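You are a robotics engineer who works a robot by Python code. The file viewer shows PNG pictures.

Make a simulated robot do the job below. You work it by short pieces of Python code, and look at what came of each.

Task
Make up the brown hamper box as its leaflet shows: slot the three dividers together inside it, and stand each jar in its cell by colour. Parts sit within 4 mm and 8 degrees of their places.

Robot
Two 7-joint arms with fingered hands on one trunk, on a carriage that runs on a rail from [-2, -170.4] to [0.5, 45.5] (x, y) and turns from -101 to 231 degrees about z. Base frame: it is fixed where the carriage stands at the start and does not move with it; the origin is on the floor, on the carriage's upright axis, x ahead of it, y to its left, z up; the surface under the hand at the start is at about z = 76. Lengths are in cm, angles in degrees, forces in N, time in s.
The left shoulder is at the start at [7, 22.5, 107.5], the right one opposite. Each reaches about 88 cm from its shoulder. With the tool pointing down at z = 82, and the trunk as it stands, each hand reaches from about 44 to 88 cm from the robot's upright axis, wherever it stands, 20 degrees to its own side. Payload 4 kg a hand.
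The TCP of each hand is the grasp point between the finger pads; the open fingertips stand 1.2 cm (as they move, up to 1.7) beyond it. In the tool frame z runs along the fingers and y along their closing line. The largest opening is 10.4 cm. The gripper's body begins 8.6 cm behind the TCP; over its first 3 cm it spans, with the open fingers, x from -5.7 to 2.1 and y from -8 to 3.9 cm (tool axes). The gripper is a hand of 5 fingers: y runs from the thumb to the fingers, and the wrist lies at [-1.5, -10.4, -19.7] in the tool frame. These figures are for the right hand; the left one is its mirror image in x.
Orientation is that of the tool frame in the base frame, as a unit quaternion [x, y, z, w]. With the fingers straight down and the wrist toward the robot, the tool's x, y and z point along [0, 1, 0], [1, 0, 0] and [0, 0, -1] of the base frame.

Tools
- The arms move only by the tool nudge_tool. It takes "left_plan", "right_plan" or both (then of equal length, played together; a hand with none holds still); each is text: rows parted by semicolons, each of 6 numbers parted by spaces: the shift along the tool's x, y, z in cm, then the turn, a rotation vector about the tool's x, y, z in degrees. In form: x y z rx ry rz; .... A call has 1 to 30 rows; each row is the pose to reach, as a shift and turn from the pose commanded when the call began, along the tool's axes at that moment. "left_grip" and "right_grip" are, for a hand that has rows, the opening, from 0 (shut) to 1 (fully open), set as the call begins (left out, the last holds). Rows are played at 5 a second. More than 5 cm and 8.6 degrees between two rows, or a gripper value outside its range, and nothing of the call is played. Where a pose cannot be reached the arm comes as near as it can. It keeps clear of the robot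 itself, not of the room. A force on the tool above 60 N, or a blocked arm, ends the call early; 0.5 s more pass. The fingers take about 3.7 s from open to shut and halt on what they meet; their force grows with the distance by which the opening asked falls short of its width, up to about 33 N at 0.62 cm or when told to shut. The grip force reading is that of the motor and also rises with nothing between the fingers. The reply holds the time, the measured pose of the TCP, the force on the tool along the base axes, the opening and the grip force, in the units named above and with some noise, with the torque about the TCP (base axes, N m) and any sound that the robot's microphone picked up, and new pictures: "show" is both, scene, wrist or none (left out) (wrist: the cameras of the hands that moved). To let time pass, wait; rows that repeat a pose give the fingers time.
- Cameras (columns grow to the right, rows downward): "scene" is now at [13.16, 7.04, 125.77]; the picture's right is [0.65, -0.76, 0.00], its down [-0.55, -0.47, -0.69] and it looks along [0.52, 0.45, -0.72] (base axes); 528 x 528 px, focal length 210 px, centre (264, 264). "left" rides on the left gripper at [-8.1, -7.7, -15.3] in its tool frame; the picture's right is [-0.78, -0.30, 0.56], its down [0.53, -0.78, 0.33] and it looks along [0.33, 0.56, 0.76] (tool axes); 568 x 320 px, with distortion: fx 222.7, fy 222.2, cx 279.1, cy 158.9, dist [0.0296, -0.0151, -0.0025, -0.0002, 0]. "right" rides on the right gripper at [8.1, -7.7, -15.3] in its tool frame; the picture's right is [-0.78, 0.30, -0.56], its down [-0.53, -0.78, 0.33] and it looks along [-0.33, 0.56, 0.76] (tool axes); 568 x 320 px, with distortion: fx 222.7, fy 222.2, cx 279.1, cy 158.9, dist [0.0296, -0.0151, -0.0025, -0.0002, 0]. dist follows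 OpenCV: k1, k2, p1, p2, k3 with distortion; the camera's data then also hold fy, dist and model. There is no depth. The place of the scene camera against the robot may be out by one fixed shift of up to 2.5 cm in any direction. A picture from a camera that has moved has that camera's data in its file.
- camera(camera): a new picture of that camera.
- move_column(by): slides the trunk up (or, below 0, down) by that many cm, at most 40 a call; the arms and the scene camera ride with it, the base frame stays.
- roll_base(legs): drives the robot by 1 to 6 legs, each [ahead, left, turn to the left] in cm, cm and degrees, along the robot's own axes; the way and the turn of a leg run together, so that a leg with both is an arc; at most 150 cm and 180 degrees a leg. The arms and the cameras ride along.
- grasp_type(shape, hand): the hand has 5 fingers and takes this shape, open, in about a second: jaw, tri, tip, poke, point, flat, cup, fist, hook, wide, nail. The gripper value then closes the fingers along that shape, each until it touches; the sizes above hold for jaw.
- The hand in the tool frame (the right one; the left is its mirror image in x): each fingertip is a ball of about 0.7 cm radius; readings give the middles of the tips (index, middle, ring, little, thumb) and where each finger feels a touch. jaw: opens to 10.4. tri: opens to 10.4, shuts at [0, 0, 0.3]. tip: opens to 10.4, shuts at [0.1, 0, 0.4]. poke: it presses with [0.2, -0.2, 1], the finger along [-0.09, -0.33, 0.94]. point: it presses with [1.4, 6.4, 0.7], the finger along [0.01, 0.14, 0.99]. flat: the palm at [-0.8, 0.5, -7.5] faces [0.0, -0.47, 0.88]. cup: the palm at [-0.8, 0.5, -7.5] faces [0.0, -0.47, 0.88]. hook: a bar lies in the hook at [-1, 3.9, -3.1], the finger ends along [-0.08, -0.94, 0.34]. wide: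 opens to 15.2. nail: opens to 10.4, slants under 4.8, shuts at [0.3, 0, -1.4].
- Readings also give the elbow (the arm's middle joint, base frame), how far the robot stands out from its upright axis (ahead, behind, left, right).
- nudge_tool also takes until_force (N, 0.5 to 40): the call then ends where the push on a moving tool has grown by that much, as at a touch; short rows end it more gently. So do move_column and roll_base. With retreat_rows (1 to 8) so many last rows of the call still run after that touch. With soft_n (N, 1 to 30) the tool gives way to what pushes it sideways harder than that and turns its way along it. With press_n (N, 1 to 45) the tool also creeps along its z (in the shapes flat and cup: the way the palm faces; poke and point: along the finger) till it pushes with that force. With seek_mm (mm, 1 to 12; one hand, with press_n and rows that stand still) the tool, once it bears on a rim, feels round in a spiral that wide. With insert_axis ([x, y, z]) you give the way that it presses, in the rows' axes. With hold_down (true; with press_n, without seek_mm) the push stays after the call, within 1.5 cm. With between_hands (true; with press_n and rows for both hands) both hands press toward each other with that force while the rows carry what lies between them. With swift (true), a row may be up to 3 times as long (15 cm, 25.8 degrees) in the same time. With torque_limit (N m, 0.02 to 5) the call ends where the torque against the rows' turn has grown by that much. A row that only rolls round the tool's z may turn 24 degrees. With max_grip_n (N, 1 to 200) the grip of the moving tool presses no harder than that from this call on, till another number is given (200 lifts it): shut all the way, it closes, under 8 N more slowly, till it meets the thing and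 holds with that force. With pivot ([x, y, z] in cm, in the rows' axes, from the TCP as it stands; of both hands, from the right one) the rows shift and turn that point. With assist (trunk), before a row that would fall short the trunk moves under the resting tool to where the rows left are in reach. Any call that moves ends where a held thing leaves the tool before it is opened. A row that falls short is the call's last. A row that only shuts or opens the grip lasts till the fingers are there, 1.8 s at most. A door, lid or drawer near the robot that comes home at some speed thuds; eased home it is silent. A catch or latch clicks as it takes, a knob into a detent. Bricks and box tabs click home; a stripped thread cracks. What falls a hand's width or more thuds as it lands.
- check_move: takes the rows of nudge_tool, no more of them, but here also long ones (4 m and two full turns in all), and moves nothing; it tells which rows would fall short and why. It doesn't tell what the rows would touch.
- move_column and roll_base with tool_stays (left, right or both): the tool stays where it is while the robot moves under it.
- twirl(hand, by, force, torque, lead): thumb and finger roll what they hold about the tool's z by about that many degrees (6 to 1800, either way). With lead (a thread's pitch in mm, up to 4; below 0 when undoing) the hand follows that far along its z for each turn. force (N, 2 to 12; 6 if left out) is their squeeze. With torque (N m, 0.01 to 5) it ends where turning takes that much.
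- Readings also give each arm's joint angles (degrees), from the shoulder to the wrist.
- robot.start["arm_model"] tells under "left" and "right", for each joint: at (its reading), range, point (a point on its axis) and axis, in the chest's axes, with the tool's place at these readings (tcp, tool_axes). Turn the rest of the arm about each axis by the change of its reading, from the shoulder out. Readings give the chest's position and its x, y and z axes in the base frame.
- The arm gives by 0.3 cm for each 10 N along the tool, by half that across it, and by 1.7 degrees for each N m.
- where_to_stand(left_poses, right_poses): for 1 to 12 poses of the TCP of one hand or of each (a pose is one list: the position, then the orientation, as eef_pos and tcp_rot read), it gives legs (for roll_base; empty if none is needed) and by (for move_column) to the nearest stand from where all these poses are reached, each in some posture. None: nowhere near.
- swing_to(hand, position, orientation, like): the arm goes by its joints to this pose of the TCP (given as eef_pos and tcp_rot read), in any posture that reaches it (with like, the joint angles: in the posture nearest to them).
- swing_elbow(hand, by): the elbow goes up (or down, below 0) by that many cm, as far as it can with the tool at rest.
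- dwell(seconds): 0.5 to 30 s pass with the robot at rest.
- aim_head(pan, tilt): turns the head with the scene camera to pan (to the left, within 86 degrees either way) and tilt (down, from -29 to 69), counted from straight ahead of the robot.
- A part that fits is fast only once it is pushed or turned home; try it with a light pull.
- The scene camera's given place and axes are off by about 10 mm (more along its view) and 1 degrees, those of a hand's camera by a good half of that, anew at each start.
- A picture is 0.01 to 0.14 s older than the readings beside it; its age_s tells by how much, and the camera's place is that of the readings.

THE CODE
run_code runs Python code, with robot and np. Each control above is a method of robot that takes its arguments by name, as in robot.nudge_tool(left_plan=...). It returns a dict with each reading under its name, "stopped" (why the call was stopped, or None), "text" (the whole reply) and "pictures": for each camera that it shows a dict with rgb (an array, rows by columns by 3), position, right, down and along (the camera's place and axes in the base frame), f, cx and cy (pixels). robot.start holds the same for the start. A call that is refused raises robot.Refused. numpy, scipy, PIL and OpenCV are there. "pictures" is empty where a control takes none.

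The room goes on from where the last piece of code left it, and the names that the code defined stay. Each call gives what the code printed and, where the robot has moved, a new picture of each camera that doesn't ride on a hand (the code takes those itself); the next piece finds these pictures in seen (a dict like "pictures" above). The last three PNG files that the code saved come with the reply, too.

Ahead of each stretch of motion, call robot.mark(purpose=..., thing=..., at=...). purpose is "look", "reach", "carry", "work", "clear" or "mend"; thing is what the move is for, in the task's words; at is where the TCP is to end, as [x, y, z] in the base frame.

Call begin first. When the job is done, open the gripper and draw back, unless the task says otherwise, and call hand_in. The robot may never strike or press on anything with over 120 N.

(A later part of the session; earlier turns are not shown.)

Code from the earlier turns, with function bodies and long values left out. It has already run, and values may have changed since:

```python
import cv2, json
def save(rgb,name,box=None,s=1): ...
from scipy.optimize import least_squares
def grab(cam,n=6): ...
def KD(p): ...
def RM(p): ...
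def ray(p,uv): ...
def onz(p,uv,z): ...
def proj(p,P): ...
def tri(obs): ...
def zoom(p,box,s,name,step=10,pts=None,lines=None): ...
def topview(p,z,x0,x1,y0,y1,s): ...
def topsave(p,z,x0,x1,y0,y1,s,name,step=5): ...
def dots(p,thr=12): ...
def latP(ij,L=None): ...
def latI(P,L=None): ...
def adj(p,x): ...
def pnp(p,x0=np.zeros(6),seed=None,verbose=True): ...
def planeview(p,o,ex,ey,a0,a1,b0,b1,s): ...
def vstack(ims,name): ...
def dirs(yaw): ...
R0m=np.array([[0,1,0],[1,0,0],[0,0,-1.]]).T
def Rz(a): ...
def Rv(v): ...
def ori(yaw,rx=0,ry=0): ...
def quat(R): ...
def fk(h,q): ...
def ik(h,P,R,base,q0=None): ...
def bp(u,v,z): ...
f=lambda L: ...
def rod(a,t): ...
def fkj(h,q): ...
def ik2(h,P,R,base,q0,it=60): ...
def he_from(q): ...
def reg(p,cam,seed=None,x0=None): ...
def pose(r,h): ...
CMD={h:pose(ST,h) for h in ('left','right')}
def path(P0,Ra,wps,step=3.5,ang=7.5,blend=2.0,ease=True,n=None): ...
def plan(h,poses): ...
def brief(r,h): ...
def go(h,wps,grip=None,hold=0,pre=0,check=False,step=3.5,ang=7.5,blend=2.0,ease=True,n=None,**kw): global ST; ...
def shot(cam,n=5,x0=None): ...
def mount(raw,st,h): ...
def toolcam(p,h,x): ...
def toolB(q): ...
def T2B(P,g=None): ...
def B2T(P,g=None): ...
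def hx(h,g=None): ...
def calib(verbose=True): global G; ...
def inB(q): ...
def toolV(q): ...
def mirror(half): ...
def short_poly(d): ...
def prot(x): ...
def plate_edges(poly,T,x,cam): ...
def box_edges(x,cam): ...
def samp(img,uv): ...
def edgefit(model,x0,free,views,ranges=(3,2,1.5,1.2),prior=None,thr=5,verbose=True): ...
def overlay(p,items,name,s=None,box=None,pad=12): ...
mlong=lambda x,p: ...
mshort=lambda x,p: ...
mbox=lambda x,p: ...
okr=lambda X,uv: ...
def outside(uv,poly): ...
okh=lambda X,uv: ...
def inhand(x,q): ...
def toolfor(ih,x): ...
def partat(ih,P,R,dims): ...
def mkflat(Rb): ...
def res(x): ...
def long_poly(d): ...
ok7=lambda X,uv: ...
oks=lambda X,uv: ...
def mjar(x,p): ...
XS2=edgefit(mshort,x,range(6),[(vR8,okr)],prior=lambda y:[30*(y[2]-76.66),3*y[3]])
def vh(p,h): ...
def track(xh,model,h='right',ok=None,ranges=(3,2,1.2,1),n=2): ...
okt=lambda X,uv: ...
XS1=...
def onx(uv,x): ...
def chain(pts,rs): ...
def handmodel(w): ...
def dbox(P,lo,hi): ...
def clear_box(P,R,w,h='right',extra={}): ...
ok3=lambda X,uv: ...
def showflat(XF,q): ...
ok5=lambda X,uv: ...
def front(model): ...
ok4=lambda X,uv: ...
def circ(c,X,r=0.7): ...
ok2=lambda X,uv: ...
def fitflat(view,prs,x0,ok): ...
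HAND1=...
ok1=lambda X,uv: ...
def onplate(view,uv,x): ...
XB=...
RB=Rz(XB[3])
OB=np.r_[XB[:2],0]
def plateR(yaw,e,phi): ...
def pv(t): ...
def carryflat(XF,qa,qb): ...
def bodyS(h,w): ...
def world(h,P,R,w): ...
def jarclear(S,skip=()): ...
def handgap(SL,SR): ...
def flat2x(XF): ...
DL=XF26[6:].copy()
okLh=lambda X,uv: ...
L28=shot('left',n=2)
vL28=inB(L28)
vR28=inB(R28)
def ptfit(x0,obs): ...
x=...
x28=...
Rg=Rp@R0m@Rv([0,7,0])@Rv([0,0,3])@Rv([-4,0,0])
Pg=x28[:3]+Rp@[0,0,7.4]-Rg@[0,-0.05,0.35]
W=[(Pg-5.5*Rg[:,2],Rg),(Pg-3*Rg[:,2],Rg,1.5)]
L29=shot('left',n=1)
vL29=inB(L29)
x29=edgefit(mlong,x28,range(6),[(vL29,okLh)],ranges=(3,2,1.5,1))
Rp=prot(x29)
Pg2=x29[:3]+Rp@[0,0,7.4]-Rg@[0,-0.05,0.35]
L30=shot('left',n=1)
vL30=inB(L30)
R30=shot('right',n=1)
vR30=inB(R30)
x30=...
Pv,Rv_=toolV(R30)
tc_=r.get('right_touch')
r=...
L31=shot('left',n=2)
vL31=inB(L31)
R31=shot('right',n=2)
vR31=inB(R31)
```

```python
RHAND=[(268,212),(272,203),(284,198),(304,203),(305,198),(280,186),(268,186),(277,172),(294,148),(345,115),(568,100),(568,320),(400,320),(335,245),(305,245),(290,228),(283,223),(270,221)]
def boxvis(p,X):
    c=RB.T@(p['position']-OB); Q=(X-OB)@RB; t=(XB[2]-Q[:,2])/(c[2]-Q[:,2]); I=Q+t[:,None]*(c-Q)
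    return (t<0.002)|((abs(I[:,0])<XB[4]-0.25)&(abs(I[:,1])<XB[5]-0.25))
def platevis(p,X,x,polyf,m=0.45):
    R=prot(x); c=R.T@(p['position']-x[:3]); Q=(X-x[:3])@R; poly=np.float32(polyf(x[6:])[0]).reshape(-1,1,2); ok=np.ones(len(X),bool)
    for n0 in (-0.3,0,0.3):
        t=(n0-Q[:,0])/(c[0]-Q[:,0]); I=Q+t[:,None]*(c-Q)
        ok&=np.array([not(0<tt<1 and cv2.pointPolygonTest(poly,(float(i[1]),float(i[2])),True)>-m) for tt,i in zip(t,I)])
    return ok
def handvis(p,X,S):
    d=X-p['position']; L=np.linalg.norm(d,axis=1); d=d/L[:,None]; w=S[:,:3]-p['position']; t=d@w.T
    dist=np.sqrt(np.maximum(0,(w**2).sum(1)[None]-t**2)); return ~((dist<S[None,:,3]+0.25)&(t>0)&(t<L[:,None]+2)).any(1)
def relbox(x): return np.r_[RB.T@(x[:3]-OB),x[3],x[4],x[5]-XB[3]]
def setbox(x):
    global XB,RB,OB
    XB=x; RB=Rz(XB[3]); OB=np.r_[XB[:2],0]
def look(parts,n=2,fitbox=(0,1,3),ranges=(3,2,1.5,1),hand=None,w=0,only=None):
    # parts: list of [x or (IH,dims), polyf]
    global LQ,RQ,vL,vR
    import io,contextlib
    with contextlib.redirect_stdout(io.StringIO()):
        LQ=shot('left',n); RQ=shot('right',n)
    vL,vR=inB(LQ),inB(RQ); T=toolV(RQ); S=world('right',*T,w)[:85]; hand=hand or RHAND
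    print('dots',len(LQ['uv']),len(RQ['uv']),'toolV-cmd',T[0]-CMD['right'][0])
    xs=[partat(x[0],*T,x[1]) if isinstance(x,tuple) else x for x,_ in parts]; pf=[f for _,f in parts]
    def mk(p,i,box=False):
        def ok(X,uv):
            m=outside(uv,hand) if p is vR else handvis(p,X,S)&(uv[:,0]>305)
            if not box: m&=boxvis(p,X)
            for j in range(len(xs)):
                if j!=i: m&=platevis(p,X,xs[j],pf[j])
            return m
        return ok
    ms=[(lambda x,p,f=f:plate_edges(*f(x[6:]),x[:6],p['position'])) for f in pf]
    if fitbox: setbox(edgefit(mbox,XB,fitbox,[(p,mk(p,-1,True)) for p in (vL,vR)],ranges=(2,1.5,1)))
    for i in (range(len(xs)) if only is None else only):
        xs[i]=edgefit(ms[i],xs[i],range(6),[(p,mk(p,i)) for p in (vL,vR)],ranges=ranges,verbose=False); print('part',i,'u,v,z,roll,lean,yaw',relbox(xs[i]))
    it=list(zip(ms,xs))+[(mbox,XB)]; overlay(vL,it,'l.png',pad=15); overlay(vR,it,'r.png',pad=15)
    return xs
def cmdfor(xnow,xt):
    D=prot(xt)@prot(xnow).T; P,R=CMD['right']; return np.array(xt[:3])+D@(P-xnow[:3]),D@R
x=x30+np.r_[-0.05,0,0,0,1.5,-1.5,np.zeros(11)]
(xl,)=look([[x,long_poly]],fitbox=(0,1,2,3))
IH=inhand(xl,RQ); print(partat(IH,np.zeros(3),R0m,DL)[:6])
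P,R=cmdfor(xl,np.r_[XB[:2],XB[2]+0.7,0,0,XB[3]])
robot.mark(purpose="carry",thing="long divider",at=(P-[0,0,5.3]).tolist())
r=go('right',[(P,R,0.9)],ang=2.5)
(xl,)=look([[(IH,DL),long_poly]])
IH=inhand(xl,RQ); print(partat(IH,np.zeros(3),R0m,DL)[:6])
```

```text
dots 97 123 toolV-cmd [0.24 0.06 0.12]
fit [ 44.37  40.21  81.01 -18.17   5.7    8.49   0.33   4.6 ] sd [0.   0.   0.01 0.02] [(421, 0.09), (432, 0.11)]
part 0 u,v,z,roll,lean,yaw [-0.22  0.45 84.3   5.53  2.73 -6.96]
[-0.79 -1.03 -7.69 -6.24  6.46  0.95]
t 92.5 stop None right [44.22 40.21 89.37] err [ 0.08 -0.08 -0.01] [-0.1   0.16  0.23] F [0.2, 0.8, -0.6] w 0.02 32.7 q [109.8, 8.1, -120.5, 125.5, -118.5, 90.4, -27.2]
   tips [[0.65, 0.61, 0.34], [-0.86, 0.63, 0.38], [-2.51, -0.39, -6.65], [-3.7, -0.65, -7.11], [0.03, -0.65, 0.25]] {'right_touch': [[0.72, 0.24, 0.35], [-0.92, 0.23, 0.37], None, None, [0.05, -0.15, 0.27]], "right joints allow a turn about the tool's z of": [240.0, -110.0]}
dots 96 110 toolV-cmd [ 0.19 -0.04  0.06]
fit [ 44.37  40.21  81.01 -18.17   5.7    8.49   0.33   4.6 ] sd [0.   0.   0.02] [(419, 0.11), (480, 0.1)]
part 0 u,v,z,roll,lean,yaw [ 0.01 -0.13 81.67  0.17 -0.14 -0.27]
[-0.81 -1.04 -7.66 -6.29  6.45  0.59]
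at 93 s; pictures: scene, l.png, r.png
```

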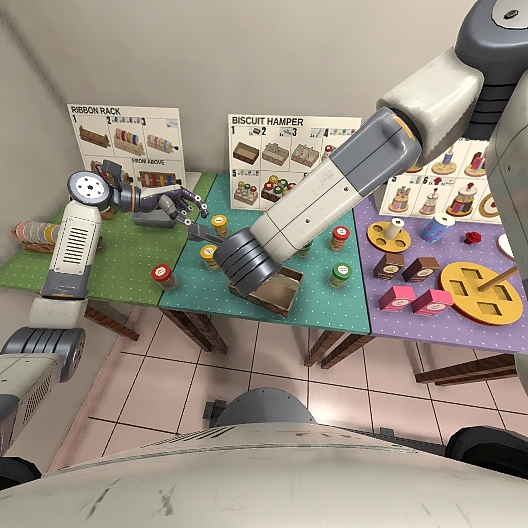

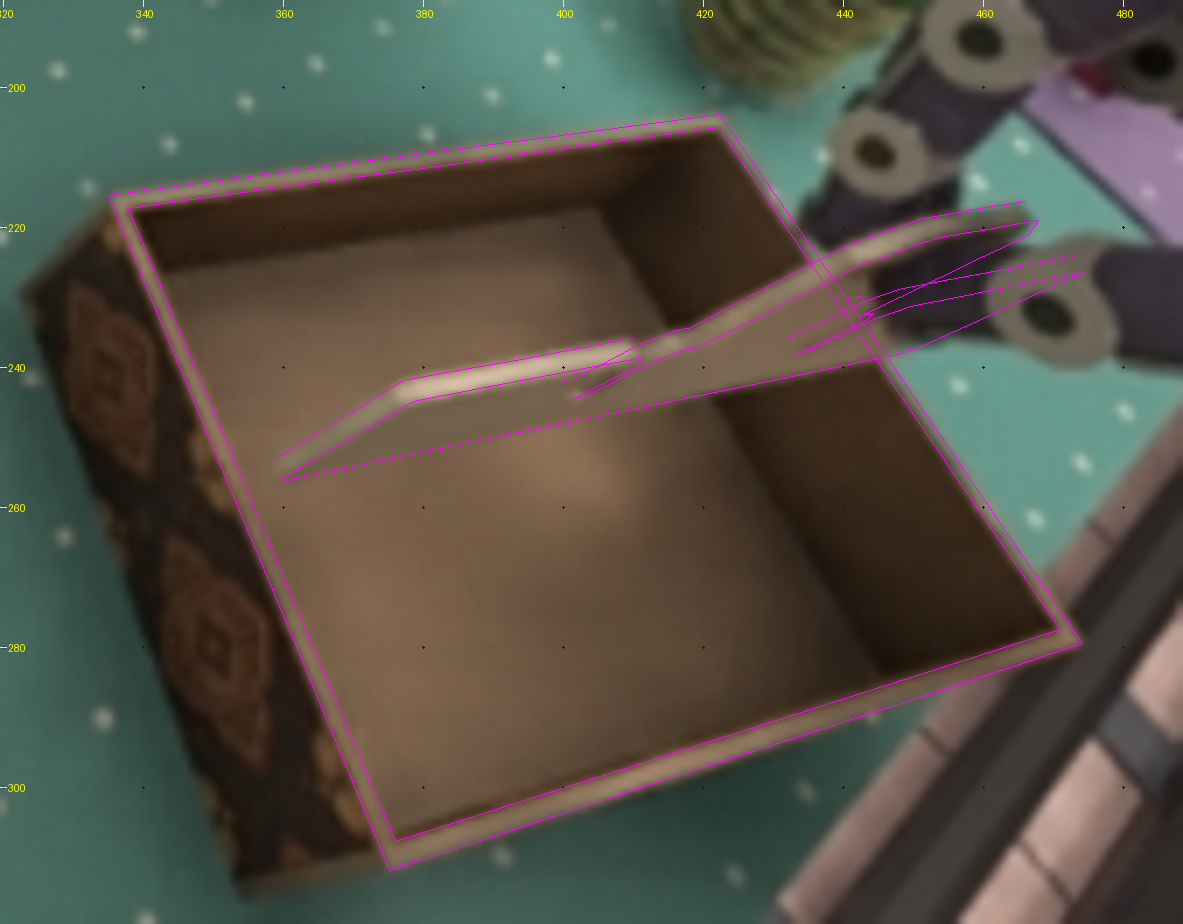

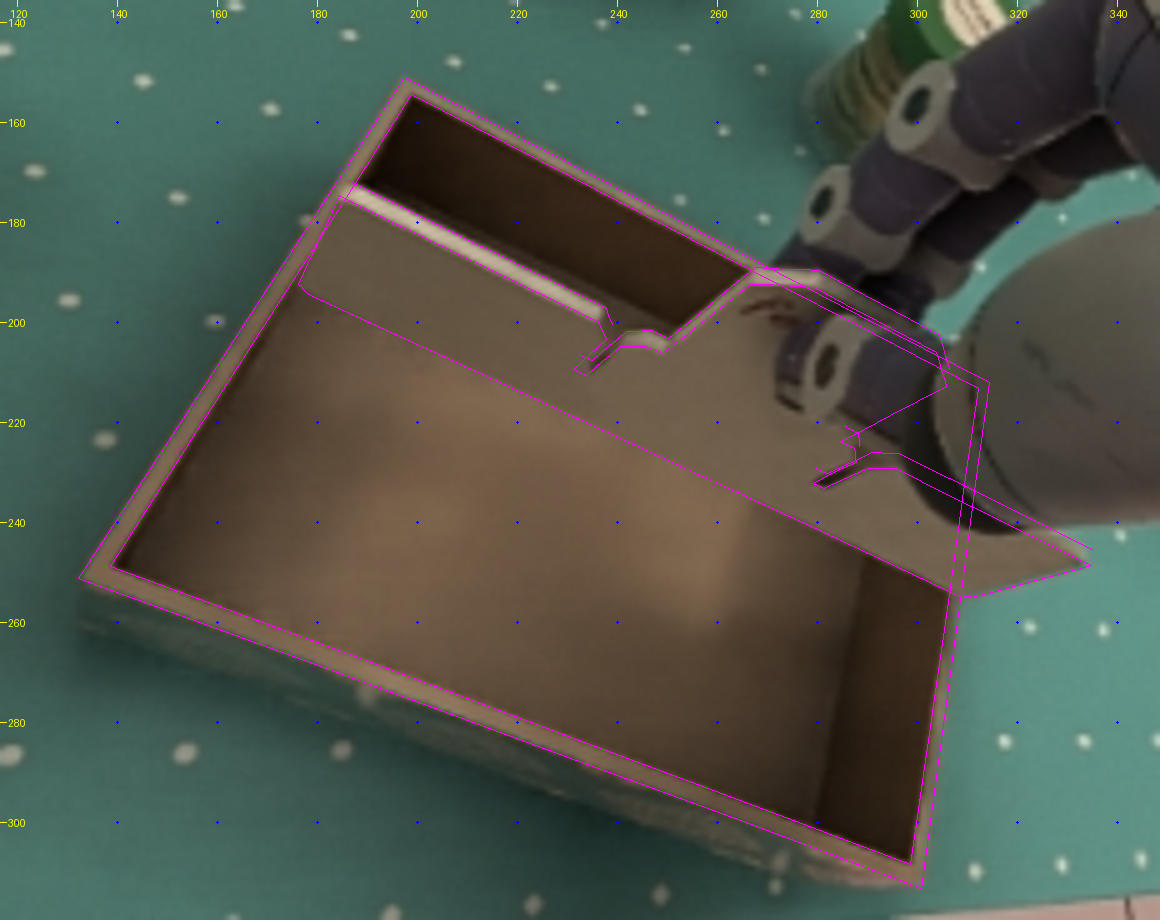

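```python
P1,R=cmdfor(xl,np.r_[XB[:2],XB[2]+0.3,0,0,XB[3]])
r=go('right',[(P1,R,0.4),(P1-[0,0,4.4],R,0.5)],until_force=3,blend=0.01,ease=False)
(xl,)=look([[(IH,DL),long_poly]])
IH=inhand(xl,RQ); print(partat(IH,np.zeros(3),R0m,DL)[:6])
```

```text
t 95.1 stop None right [44.32 40.46 84.57] err [ 0.12  0.03 -0.05] [-0.1   0.32  0.05] F [-0.1, -0.5, -0.3] w 0.02 32.7 q [98.7, 9.1, -120.3, 122.4, -127.3, 94.6, -28.4]
   tips [[0.65, 0.61, 0.34], [-0.86, 0.63, 0.38], [-2.51, -0.39, -6.65], [-3.7, -0.65, -7.11], [-0.12, -0.58, 0.3]] {'right_touch': [[0.71, 0.13, 0.29], [-0.85, 0.2, 0.39], None, None, [-0.15, -0.12, 0.26]], "right joints allow a turn about the tool's z of": [250.0, -120.0]}
dots 87 85 toolV-cmd [0.19 0.03 0.09]
fit [ 44.39  40.26  81.01 -18.17   5.7    8.49   0.33   4.6 ] sd [0.   0.   0.01] [(402, 0.1), (576, 0.1)]
part 0 u,v,z,roll,lean,yaw [-0.08 -0.05 76.93 -0.28  0.41 -0.86]
[-0.82 -1.1  -7.66 -6.61  6.45 -0.  ]
at 95 s; pictures: scene, l.png, r.png
```

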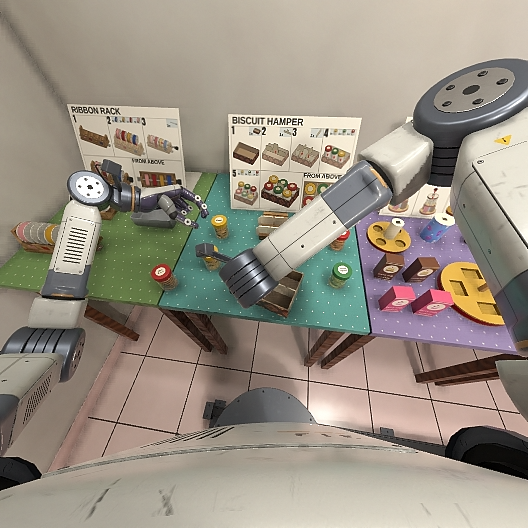

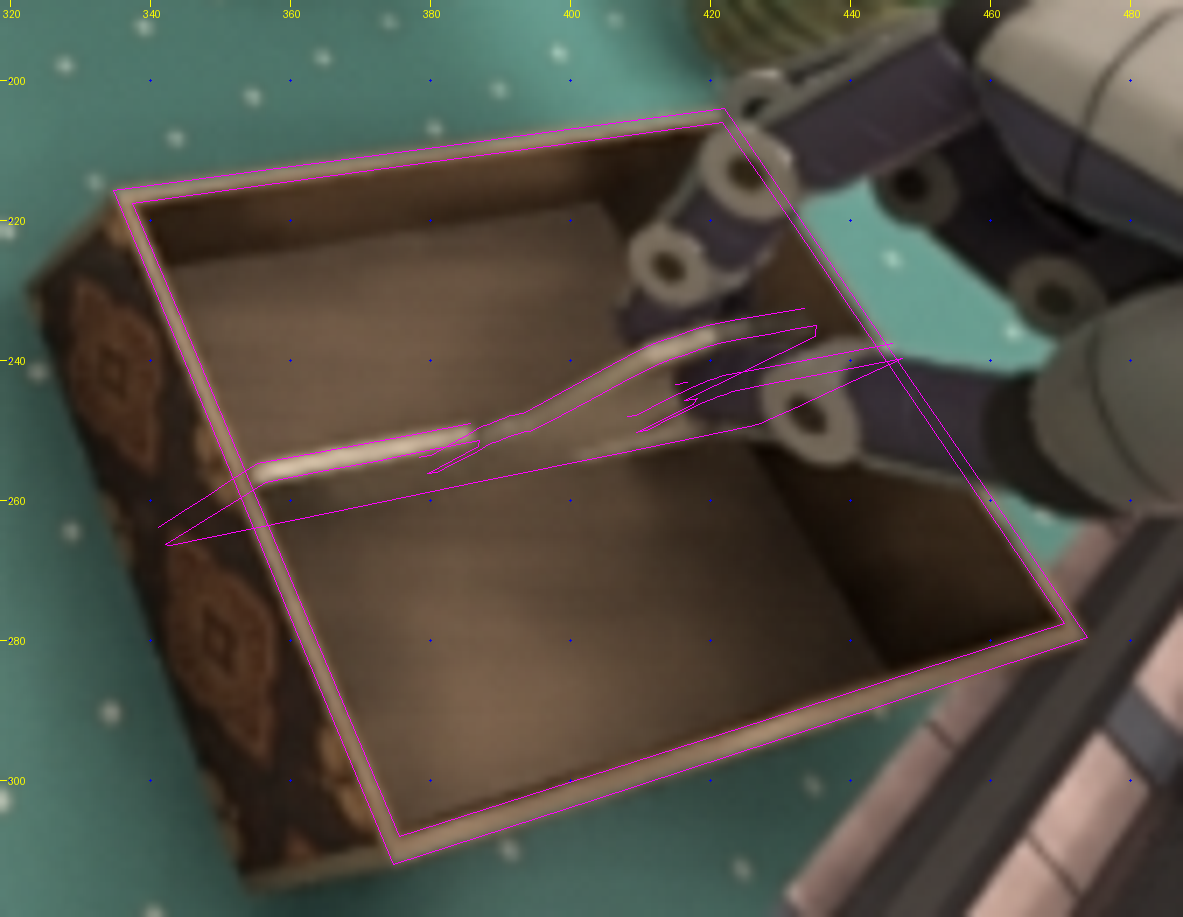

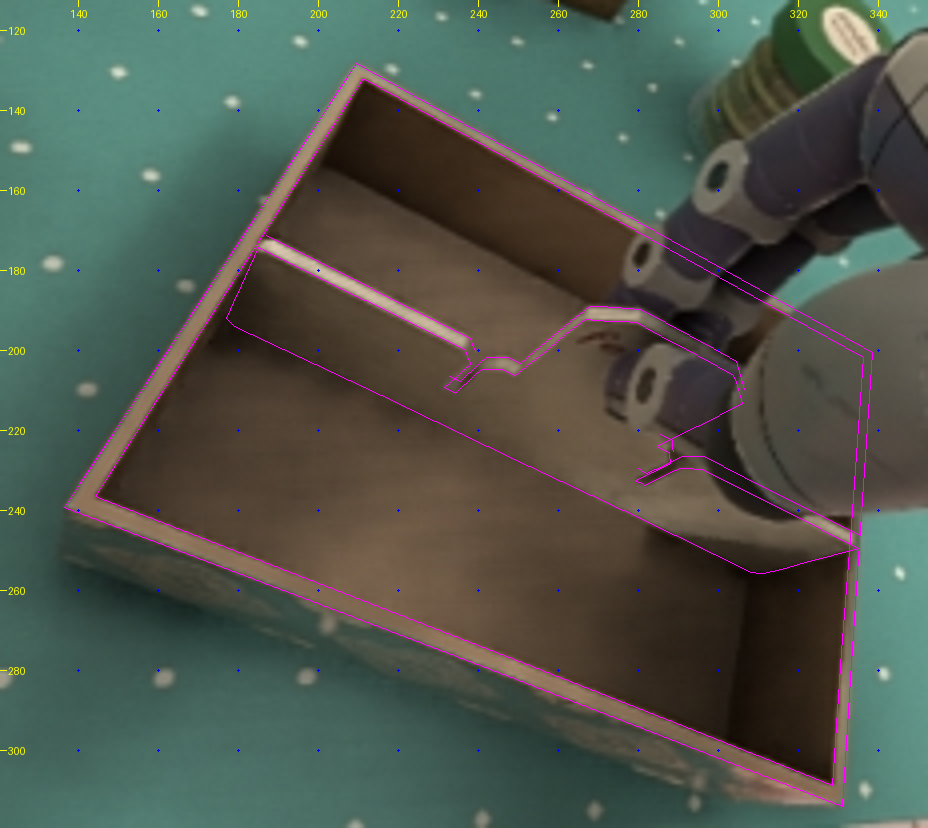

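```python
P1,R=cmdfor(xl,np.r_[XB[:2],76.7,0,0,XB[3]])
r=go('right',[(P1,R,0.25),(P1-[0,0,0.5],R,0.1)],until_force=2.5,blend=0.01,ease=False)
r=robot.dwell(seconds=0.5); ST=r; print(r['right_mean force'])
(xl,)=look([[(IH,DL),long_poly]])
IH=inhand(xl,RQ); print(partat(IH,np.zeros(3),R0m,DL)[:6])
```

```text
t 96.8 stop stopped in row 6 (right hand): the force on the tool changed by as much as was asked; the commanded pose now lies on the row's line, as far along as the tool got right [44.28 40.42 84.19] err [ 0.06 -0.02  0.3 ] [-0.03  0.39  0.09] F [-0.4, -0.7, -0.6] w 0.02 33.1 q [98.3, 9.0, -121.3, 122.6, -128.9, 94.1, -28.2]
   tips [[0.65, 0.61, 0.34], [-0.86, 0.63, 0.38], [-2.51, -0.39, -6.65], [-3.7, -0.65, -7.11], [-0.12, -0.58, 0.3]] {'right_touch': [[0.72, 0.23, 0.32], [-0.95, 0.15, 0.37], None, None, [-0.01, -0.09, 0.32]], "right joints allow a turn about the tool's z of": [250.0, -120.0], 'stopped in row 6 (right hand)': "the force on the tool changed by as much as was asked; the commanded pose now lies on the row's line, as far along as the tool got"}
[-0.35, -0.28, 0.18]
dots 89 80 toolV-cmd [ 0.13 -0.01 -0.02]
fit [ 44.39  40.24  81.01 -18.17   5.7    8.49   0.33   4.6 ] sd [0.   0.   0.01] [(401, 0.1), (599, 0.1)]
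part 0 u,v,z,roll,lean,yaw [-0.   -0.02 76.41  0.07  0.08  0.04]
[-0.83 -1.08 -7.64 -6.49  6.55 -0.1 ]
at 97 s; pictures: scene, l.png, r.png
```

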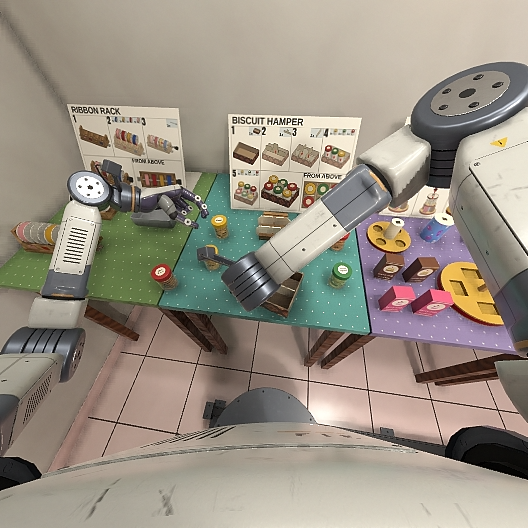

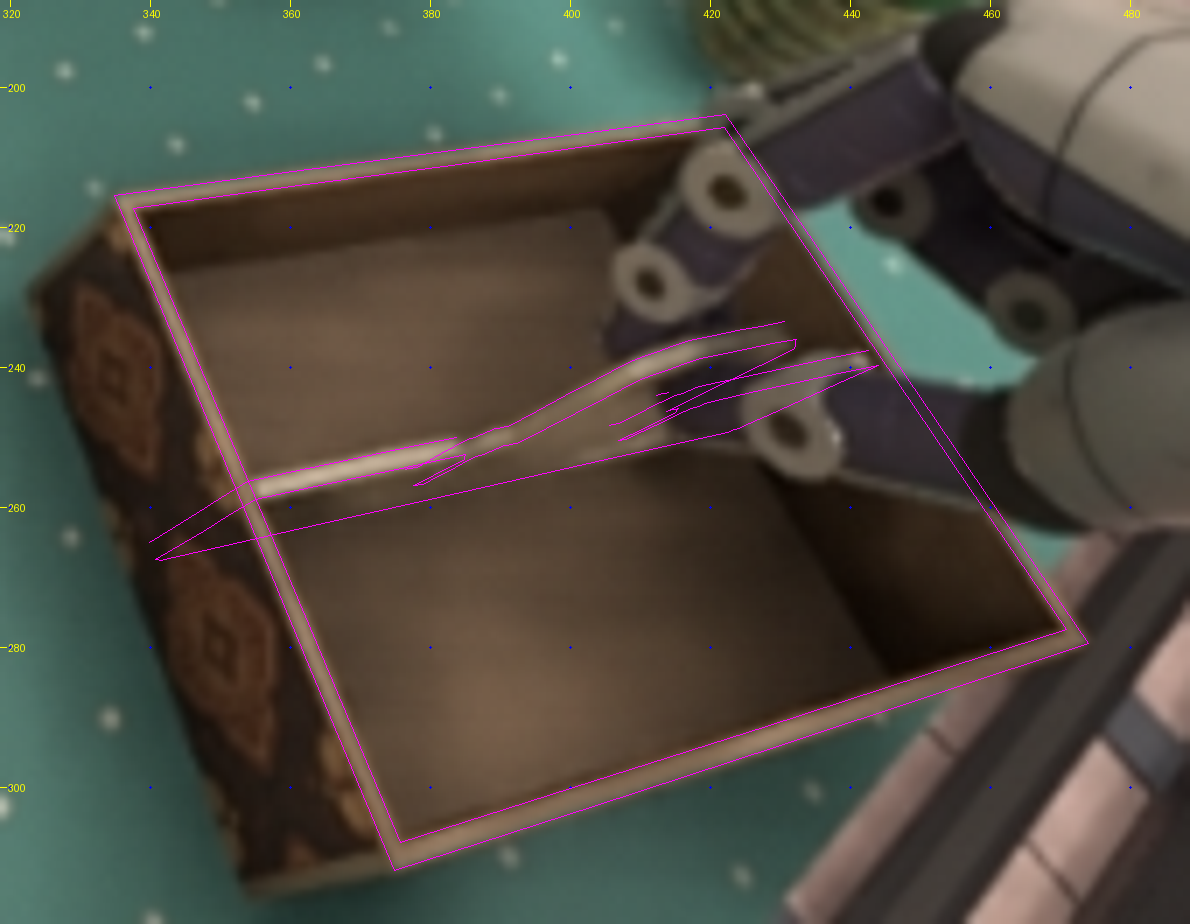

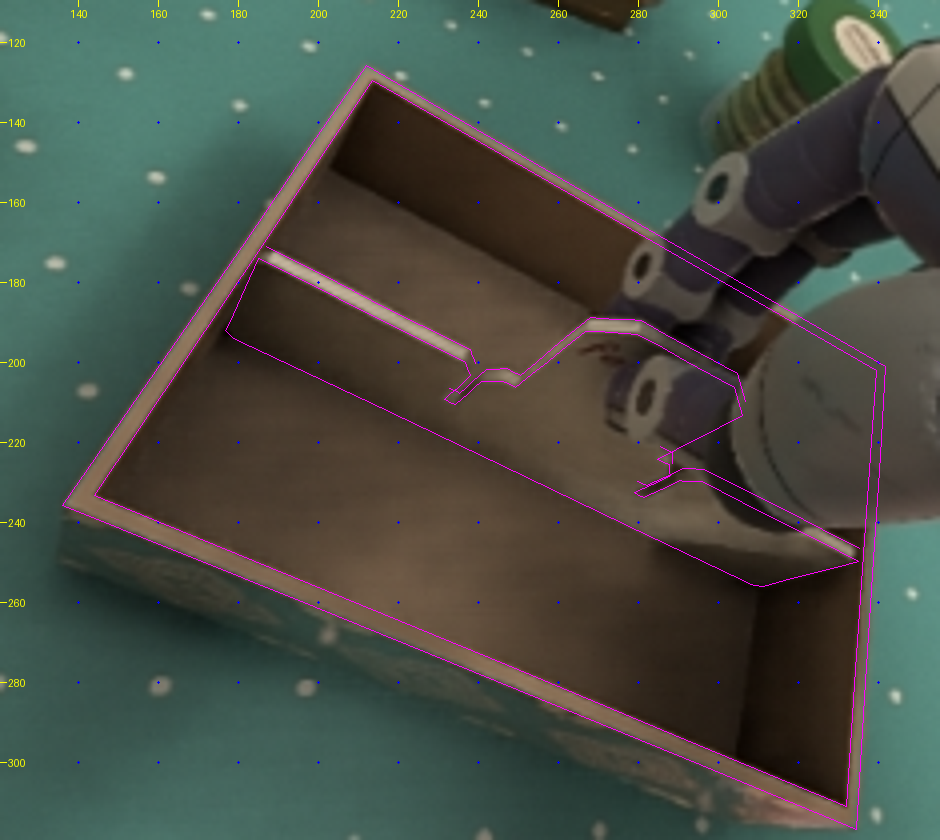

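```python
P,R=CMD['right']
robot.mark(purpose="clear",thing="long divider",at=(P+[0,0,4]).tolist())
r=go('right',[(P-[0,0,0.15],R)],hold=2)
(xl,)=look([[(IH,DL),long_poly]])
if abs(xl[4])<0.8:
    r=go('right',[CMD['right']],grip=0.14,hold=4)
    (xl,)=look([[xl,long_poly]],w=1.4,hand=HAND1)
```

```text
t 98.0 stop None right [44.29 40.43 84.16] err [0.01 0.01 0.12] [-0.03 -0.16 -0.01] F [-0.7, -0.5, 4.4] w 0.02 33.5 q [98.2, 9.0, -121.4, 122.6, -129.1, 94.1, -28.1]
   tips [[0.65, 0.61, 0.34], [-0.86, 0.63, 0.38], [-2.51, -0.39, -6.65], [-3.7, -0.65, -7.11], [-0.12, -0.58, 0.3]] {'left_mean force': [0.33, -0.22, -0.04], 'right_mean force': [-0.13, -0.72, 3.7], 'right_touch': [[0.67, 0.2, 0.31], [-0.89, 0.21, 0.42], None, None, [-0.12, -0.15, 0.24]], "right joints allow a turn about the tool's z of": [250.0, -120.0]}
dots 89 80 toolV-cmd [ 0.13 -0.01  0.11]
fit [ 44.39  40.24  81.01 -18.16   5.7    8.49   0.33   4.6 ] sd [0.   0.   0.01] [(399, 0.1), (599, 0.1)]
part 0 u,v,z,roll,lean,yaw [ 0.01 -0.03 76.4   0.07  0.14  0.02]
t 100.2 stop None right [44.28 40.43 84.16] err [0.   0.01 0.12] [-0. -0.  0.] F [0.0, -0.7, -0.1] w 1.48 0.1 q [98.3, 9.0, -121.4, 122.6, -129.0, 94.1, -28.2]
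   tips [[0.91, 1.5, 0.33], [-0.91, 1.42, 0.42], [-2.54, -0.63, -5.63], [-3.62, -0.71, -6.25], [0.06, -1.45, 0.32]] {'left_mean force': [0.14, 0.08, -0.07], 'right_mean force': [0.0, -0.02, 0.4], "right joints allow a turn about the tool's z of": [250.0, -120.0]}
dots 89 78 toolV-cmd [ 0.13 -0.01  0.11]
fit [ 44.39  40.24  81.01 -18.17   5.7    8.49   0.33   4.6 ] sd [0.   0.   0.01] [(395, 0.1), (594, 0.1)]
part 0 u,v,z,roll,lean,yaw [-0.03 -0.02 76.49 -0.1  -0.03 -0.03]
at 100 s; pictures: scene, l.png, r.png
```

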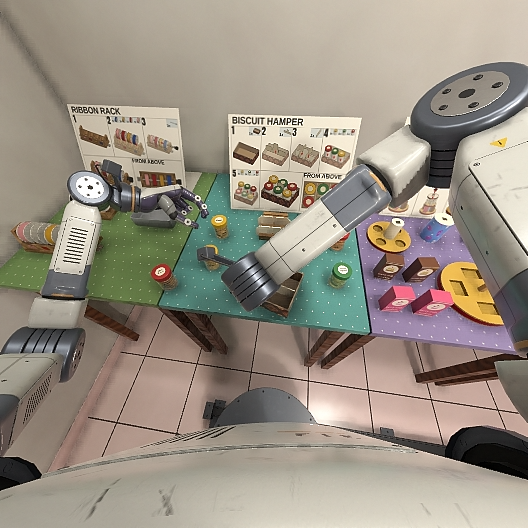

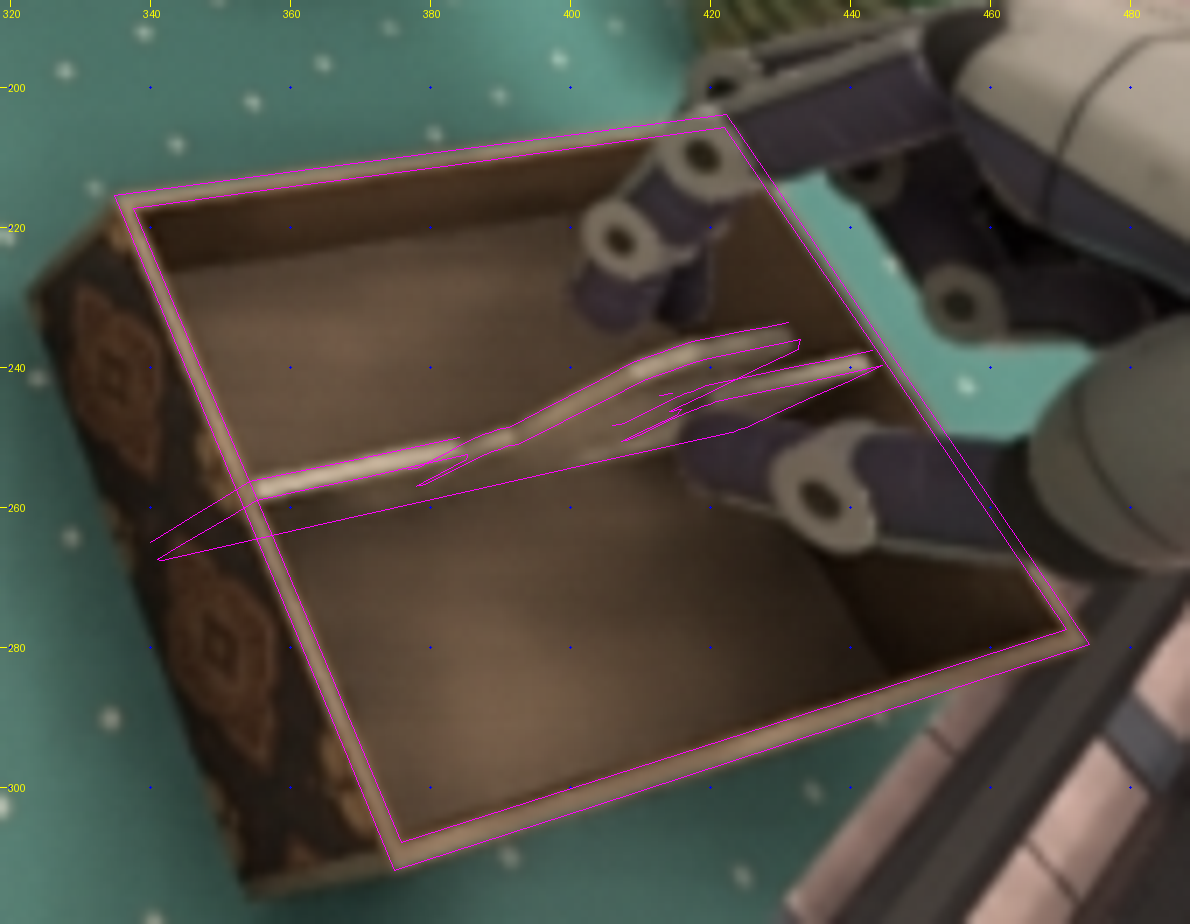

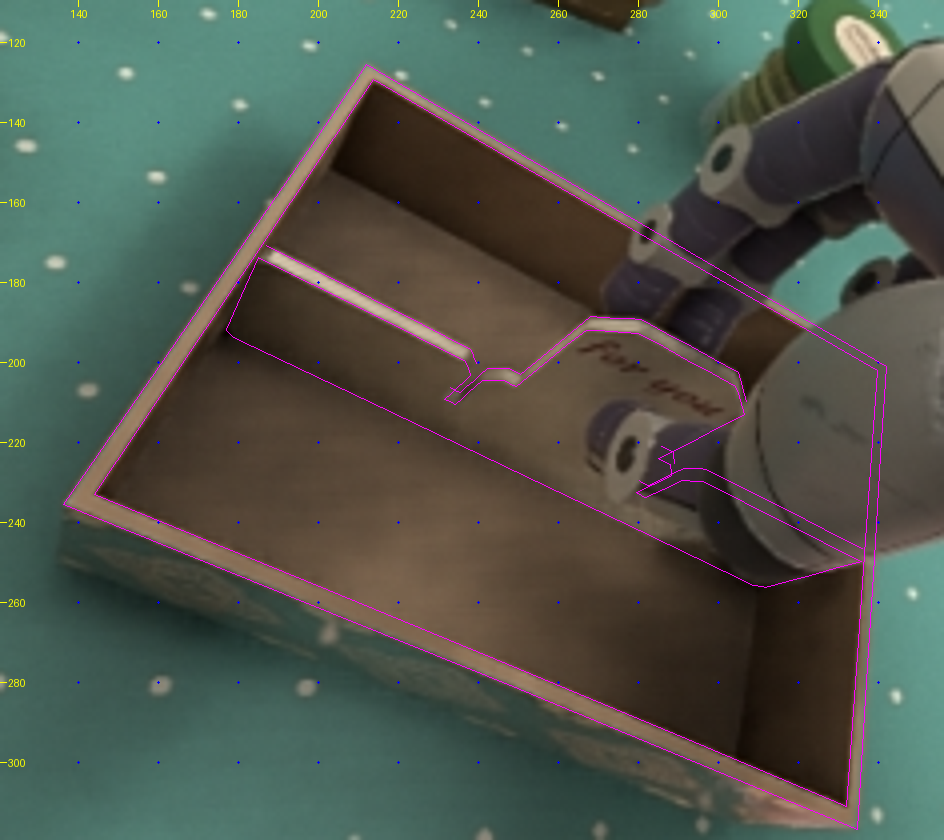

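```python
XLONG=xl.copy()
def shortgrasp(XS,s0=-2.7):
    Rp=Rz(XS[5]); c=XS[:3]+prot(XS)@[0,0,0.8]; R=ori(XS[5]-2,rx=-4)
    return c+Rp@[0,s0,2.5]-R@[0,-0.05,0.35],R
xs=XS1.copy(); xs[2]=76.8; xs[0]=63.5; xs[4]=0
Pg,Rg=shortgrasp(xs); print(Pg)
P0,Ra=CMD['right']
robot.mark(purpose="reach",thing="first short divider",at=Pg.tolist())
r=go('right',[(P0+[0,0,4.5],Ra,1.3),(Pg+[-2,0,7],Rg),(Pg+[0,0,3],Rg,1.8)],grip=0.2,pre=1,step=3,blend=1.2)
Q=shot('right',n=3); v=inB(Q); Lq=shot('left',n=3); vl=inB(Lq); print(toolV(Q)[0]-CMD['right'][0])
HANDO=[(262,222),(266,212),(276,208),(288,213),(302,212),(310,200),(326,186),(300,202),(284,198),(270,184),(279,156),(305,135),(345,115),(568,100),(568,320),(424,320),(400,295),(384,262),(373,240),(330,258),(315,262),(295,250),(270,241)]
oko=lambda X,uv:okr(X,uv)&outside(uv,HANDO)
okl=lambda X,uv:(X[:,2]>80)&(uv[:,0]>300)
XS1=edgefit(mshort,xs,range(6),[(v,oko),(vl,okl)],ranges=(4,3,2,1.5,1))
xs=XS2.copy(); xs[2]=76.8
XS2=edgefit(mshort,xs,range(6),[(v,oko),(vl,okl)],ranges=(4,3,2,1.5,1))
it=[(mshort,XS1),(mshort,XS2)]
overlay(v,it,'r.png',pad=25); overlay(vl,it+[(mlong,XLONG),(mbox,XB)],'l.png',pad=15)
```

```text
[63.36 38.13 80.45]
t 103.7 stop None right [63.44 38.16 83.45] err [ 0.08  0.03 -0.  ] [-0.06 -0.13  0.22] F [0.1, 0.6, 0.1] w 1.95 0.0 q [99.2, 18.9, -124.0, 93.9, -128.9, 64.5, -71.0]
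   tips [[0.83, 1.67, 0.38], [-0.92, 1.7, 0.41], [-2.54, -0.63, -5.63], [-3.73, -0.82, -6.19], [0.03, -1.87, 0.28]] {"right joints allow a turn about the tool's z of": [120.0, -60.0]}
pnp [-1.17  0.81  0.03 -0.15 -0.06  1.46] n 42 42 rms 0.172
   pred [-0.85  0.6  -0.03 -0.19 -0.16  1.34]
pnp [-0.42  0.61 -0.02 -0.28 -0.35  0.17] n 86 87 rms 0.161
   pred [-0.44  0.6  -0.02 -0.28 -0.37  0.17]
[ 0.23  0.02 -0.01]
fit [ 62.63  40.41  81.4  -12.99 -15.68  -3.85   5.69   4.45   0.33   1.18] sd [0.09 0.07 0.19 1.5  0.19 0.31] [(129, 0.14), (70, 0.28)]
fit [70.2  42.4  75.29 -5.76 -1.69  3.33  5.68  4.45  0.33  1.2 ] sd [0.09 0.13 0.13 2.97 0.59 2.16] [(105, 0.22), (4, 0.34)]
at 104 s; pictures: scene, r.png, l.png
```

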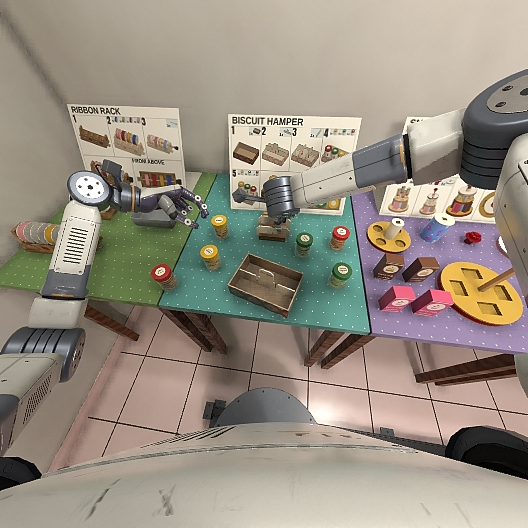

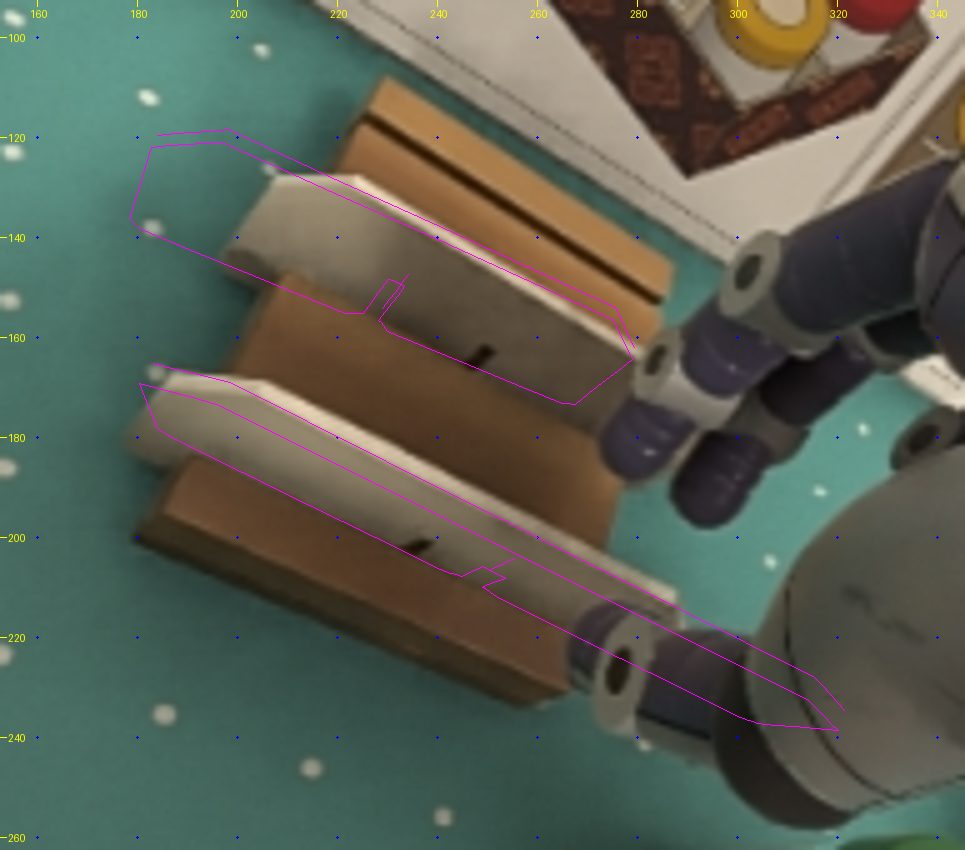

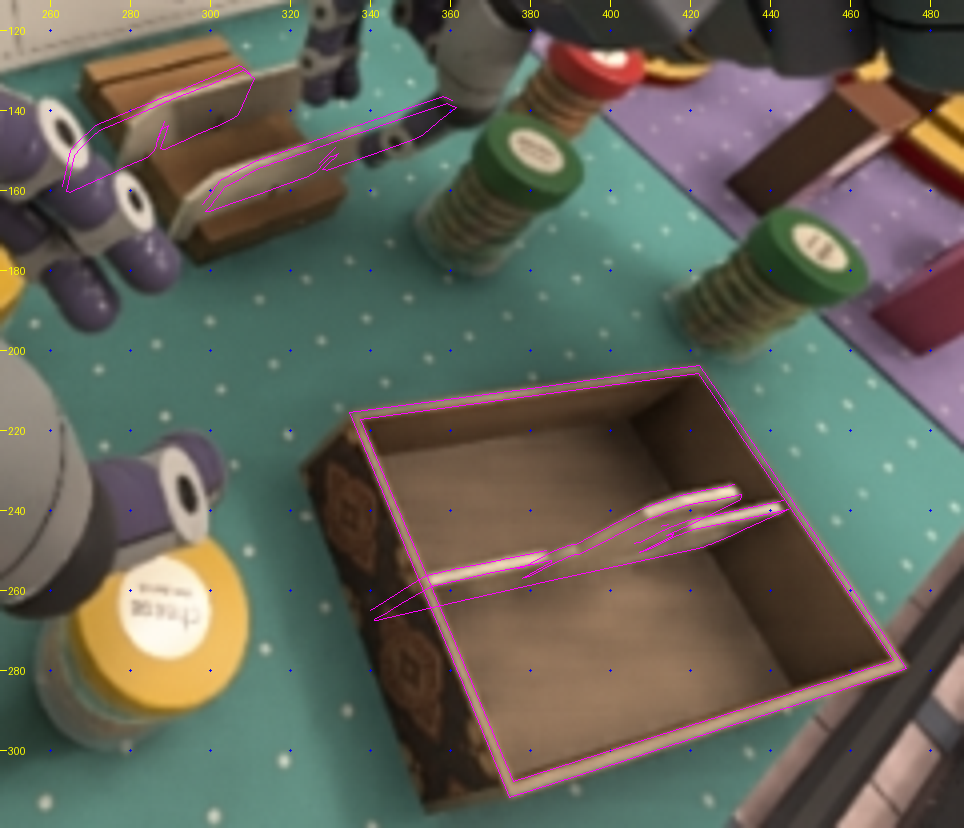

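```python
DS=np.array([5.68,4.45,0.33,1.19])
XS1=ptfit(np.r_[63.5,40.8,76.8,0,0,-3,DS],[(v,[((0,4.5,4.45),(205,169.5)),((0,5.68,3.27),(186.5,168)),((-.16,0,2.2),(238.5,201.5)),((0,-4.5,4.45),(287,211.5)),((-.16,5.68,0),(177,181.5))])])
XS2=ptfit(np.r_[68.3,40.6,76.8,0,0,-3,DS],[(v,[((0,4.5,4.45),(224.5,129)),((0,5.68,3.27),(207,128.5)),((-.16,0,2.2),(250.5,162.5)),((-.16,5.68,0),(196,144))])])
pri=lambda y:[40*(y[2]-76.8),5*y[3]]
okl=lambda X,uv:(X[:,2]>80)
XS1=edgefit(mshort,np.r_[63.6,40.8,76.8,0,0,-2.8,DS],range(6),[(v,oko),(vl,okl)],ranges=(1.5,1.5,1,1),prior=pri)
XS2=edgefit(mshort,np.r_[68.2,40.6,76.8,0,-1,-2.5,DS],range(6),[(v,oko),(vl,okl)],ranges=(1.5,1.5,1,1),prior=pri)
it=[(mshort,XS1),(mshort,XS2)]
overlay(v,it,'r.png',pad=25); overlay(vl,it,'l.png',pad=15)
```

```text
[64.22 40.38 76.45 -0.31  0.49 -1.31] 1.0139554301460407
[68.72 40.54 76.79  1.27  0.25 -0.82] 0.8110662020473569
fit [64.43 41.11 76.8  -0.   -8.77 -0.81  5.68  4.45  0.33  1.19] sd [0.14 0.07 0.01 0.06 1.66 0.11] [(83, 0.1), (30, 0.17)]
fit [68.56 40.51 76.8   0.   -0.63 -1.25  5.68  4.45  0.33  1.19] sd [0.14 0.02 0.01 0.06 1.8  0.18] [(66, 0.08), (35, 0.22)]
at 104 s; pictures: r.png, l.png
```

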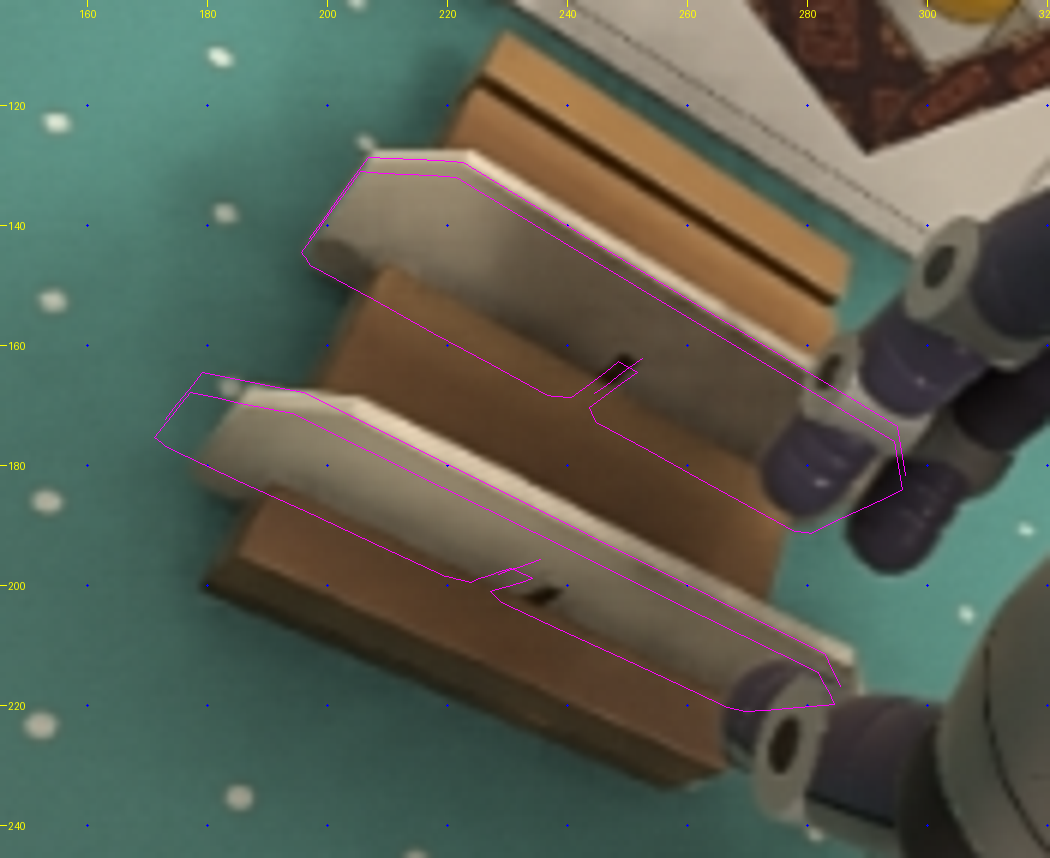

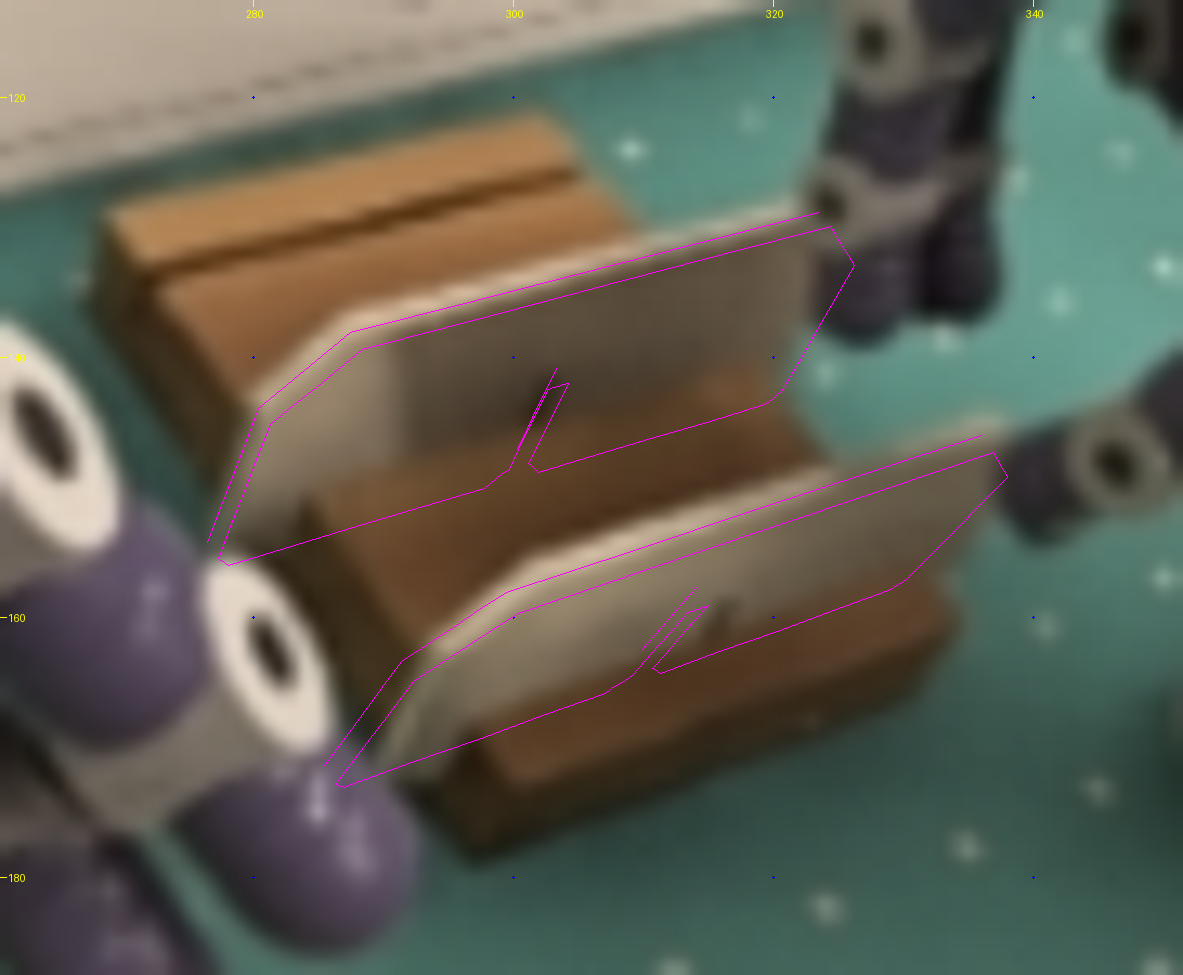

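```python
pri=lambda y:[40*(y[2]-76.8),5*y[3],0.3*y[4]]
XS1=edgefit(mshort,np.r_[64.1,40.48,76.8,0,0.5,-1.2,DS],range(6),[(v,oko),(vl,okl)],ranges=(1.5,1.5,1,1),prior=pri)
XS2=edgefit(mshort,np.r_[68.7,40.5,76.8,0,0.5,-1.1,DS],range(6),[(v,oko),(vl,okl)],ranges=(1.5,1.5,1,1),prior=pri)
it=[(mshort,XS1),(mshort,XS2)]
overlay(v,it,'r.png',pad=25); overlay(vl,it,'l.png',pad=15)
Pg,Rg=shortgrasp(XS1); print(Pg)
```

```text
fit [63.97 40.5  76.8   0.    1.   -0.87  5.68  4.45  0.33  1.19] sd [0.07 0.02 0.01 0.06 0.86 0.08] [(140, 0.1), (52, 0.2)]
fit [68.65 40.49 76.8  -0.    2.41 -1.06  5.68  4.45  0.33  1.19] sd [0.09 0.01 0.01 0.06 1.22 0.14] [(106, 0.11), (52, 0.2)]
[63.97 37.8  80.45]
at 104 s; pictures: r.png, l.png
```

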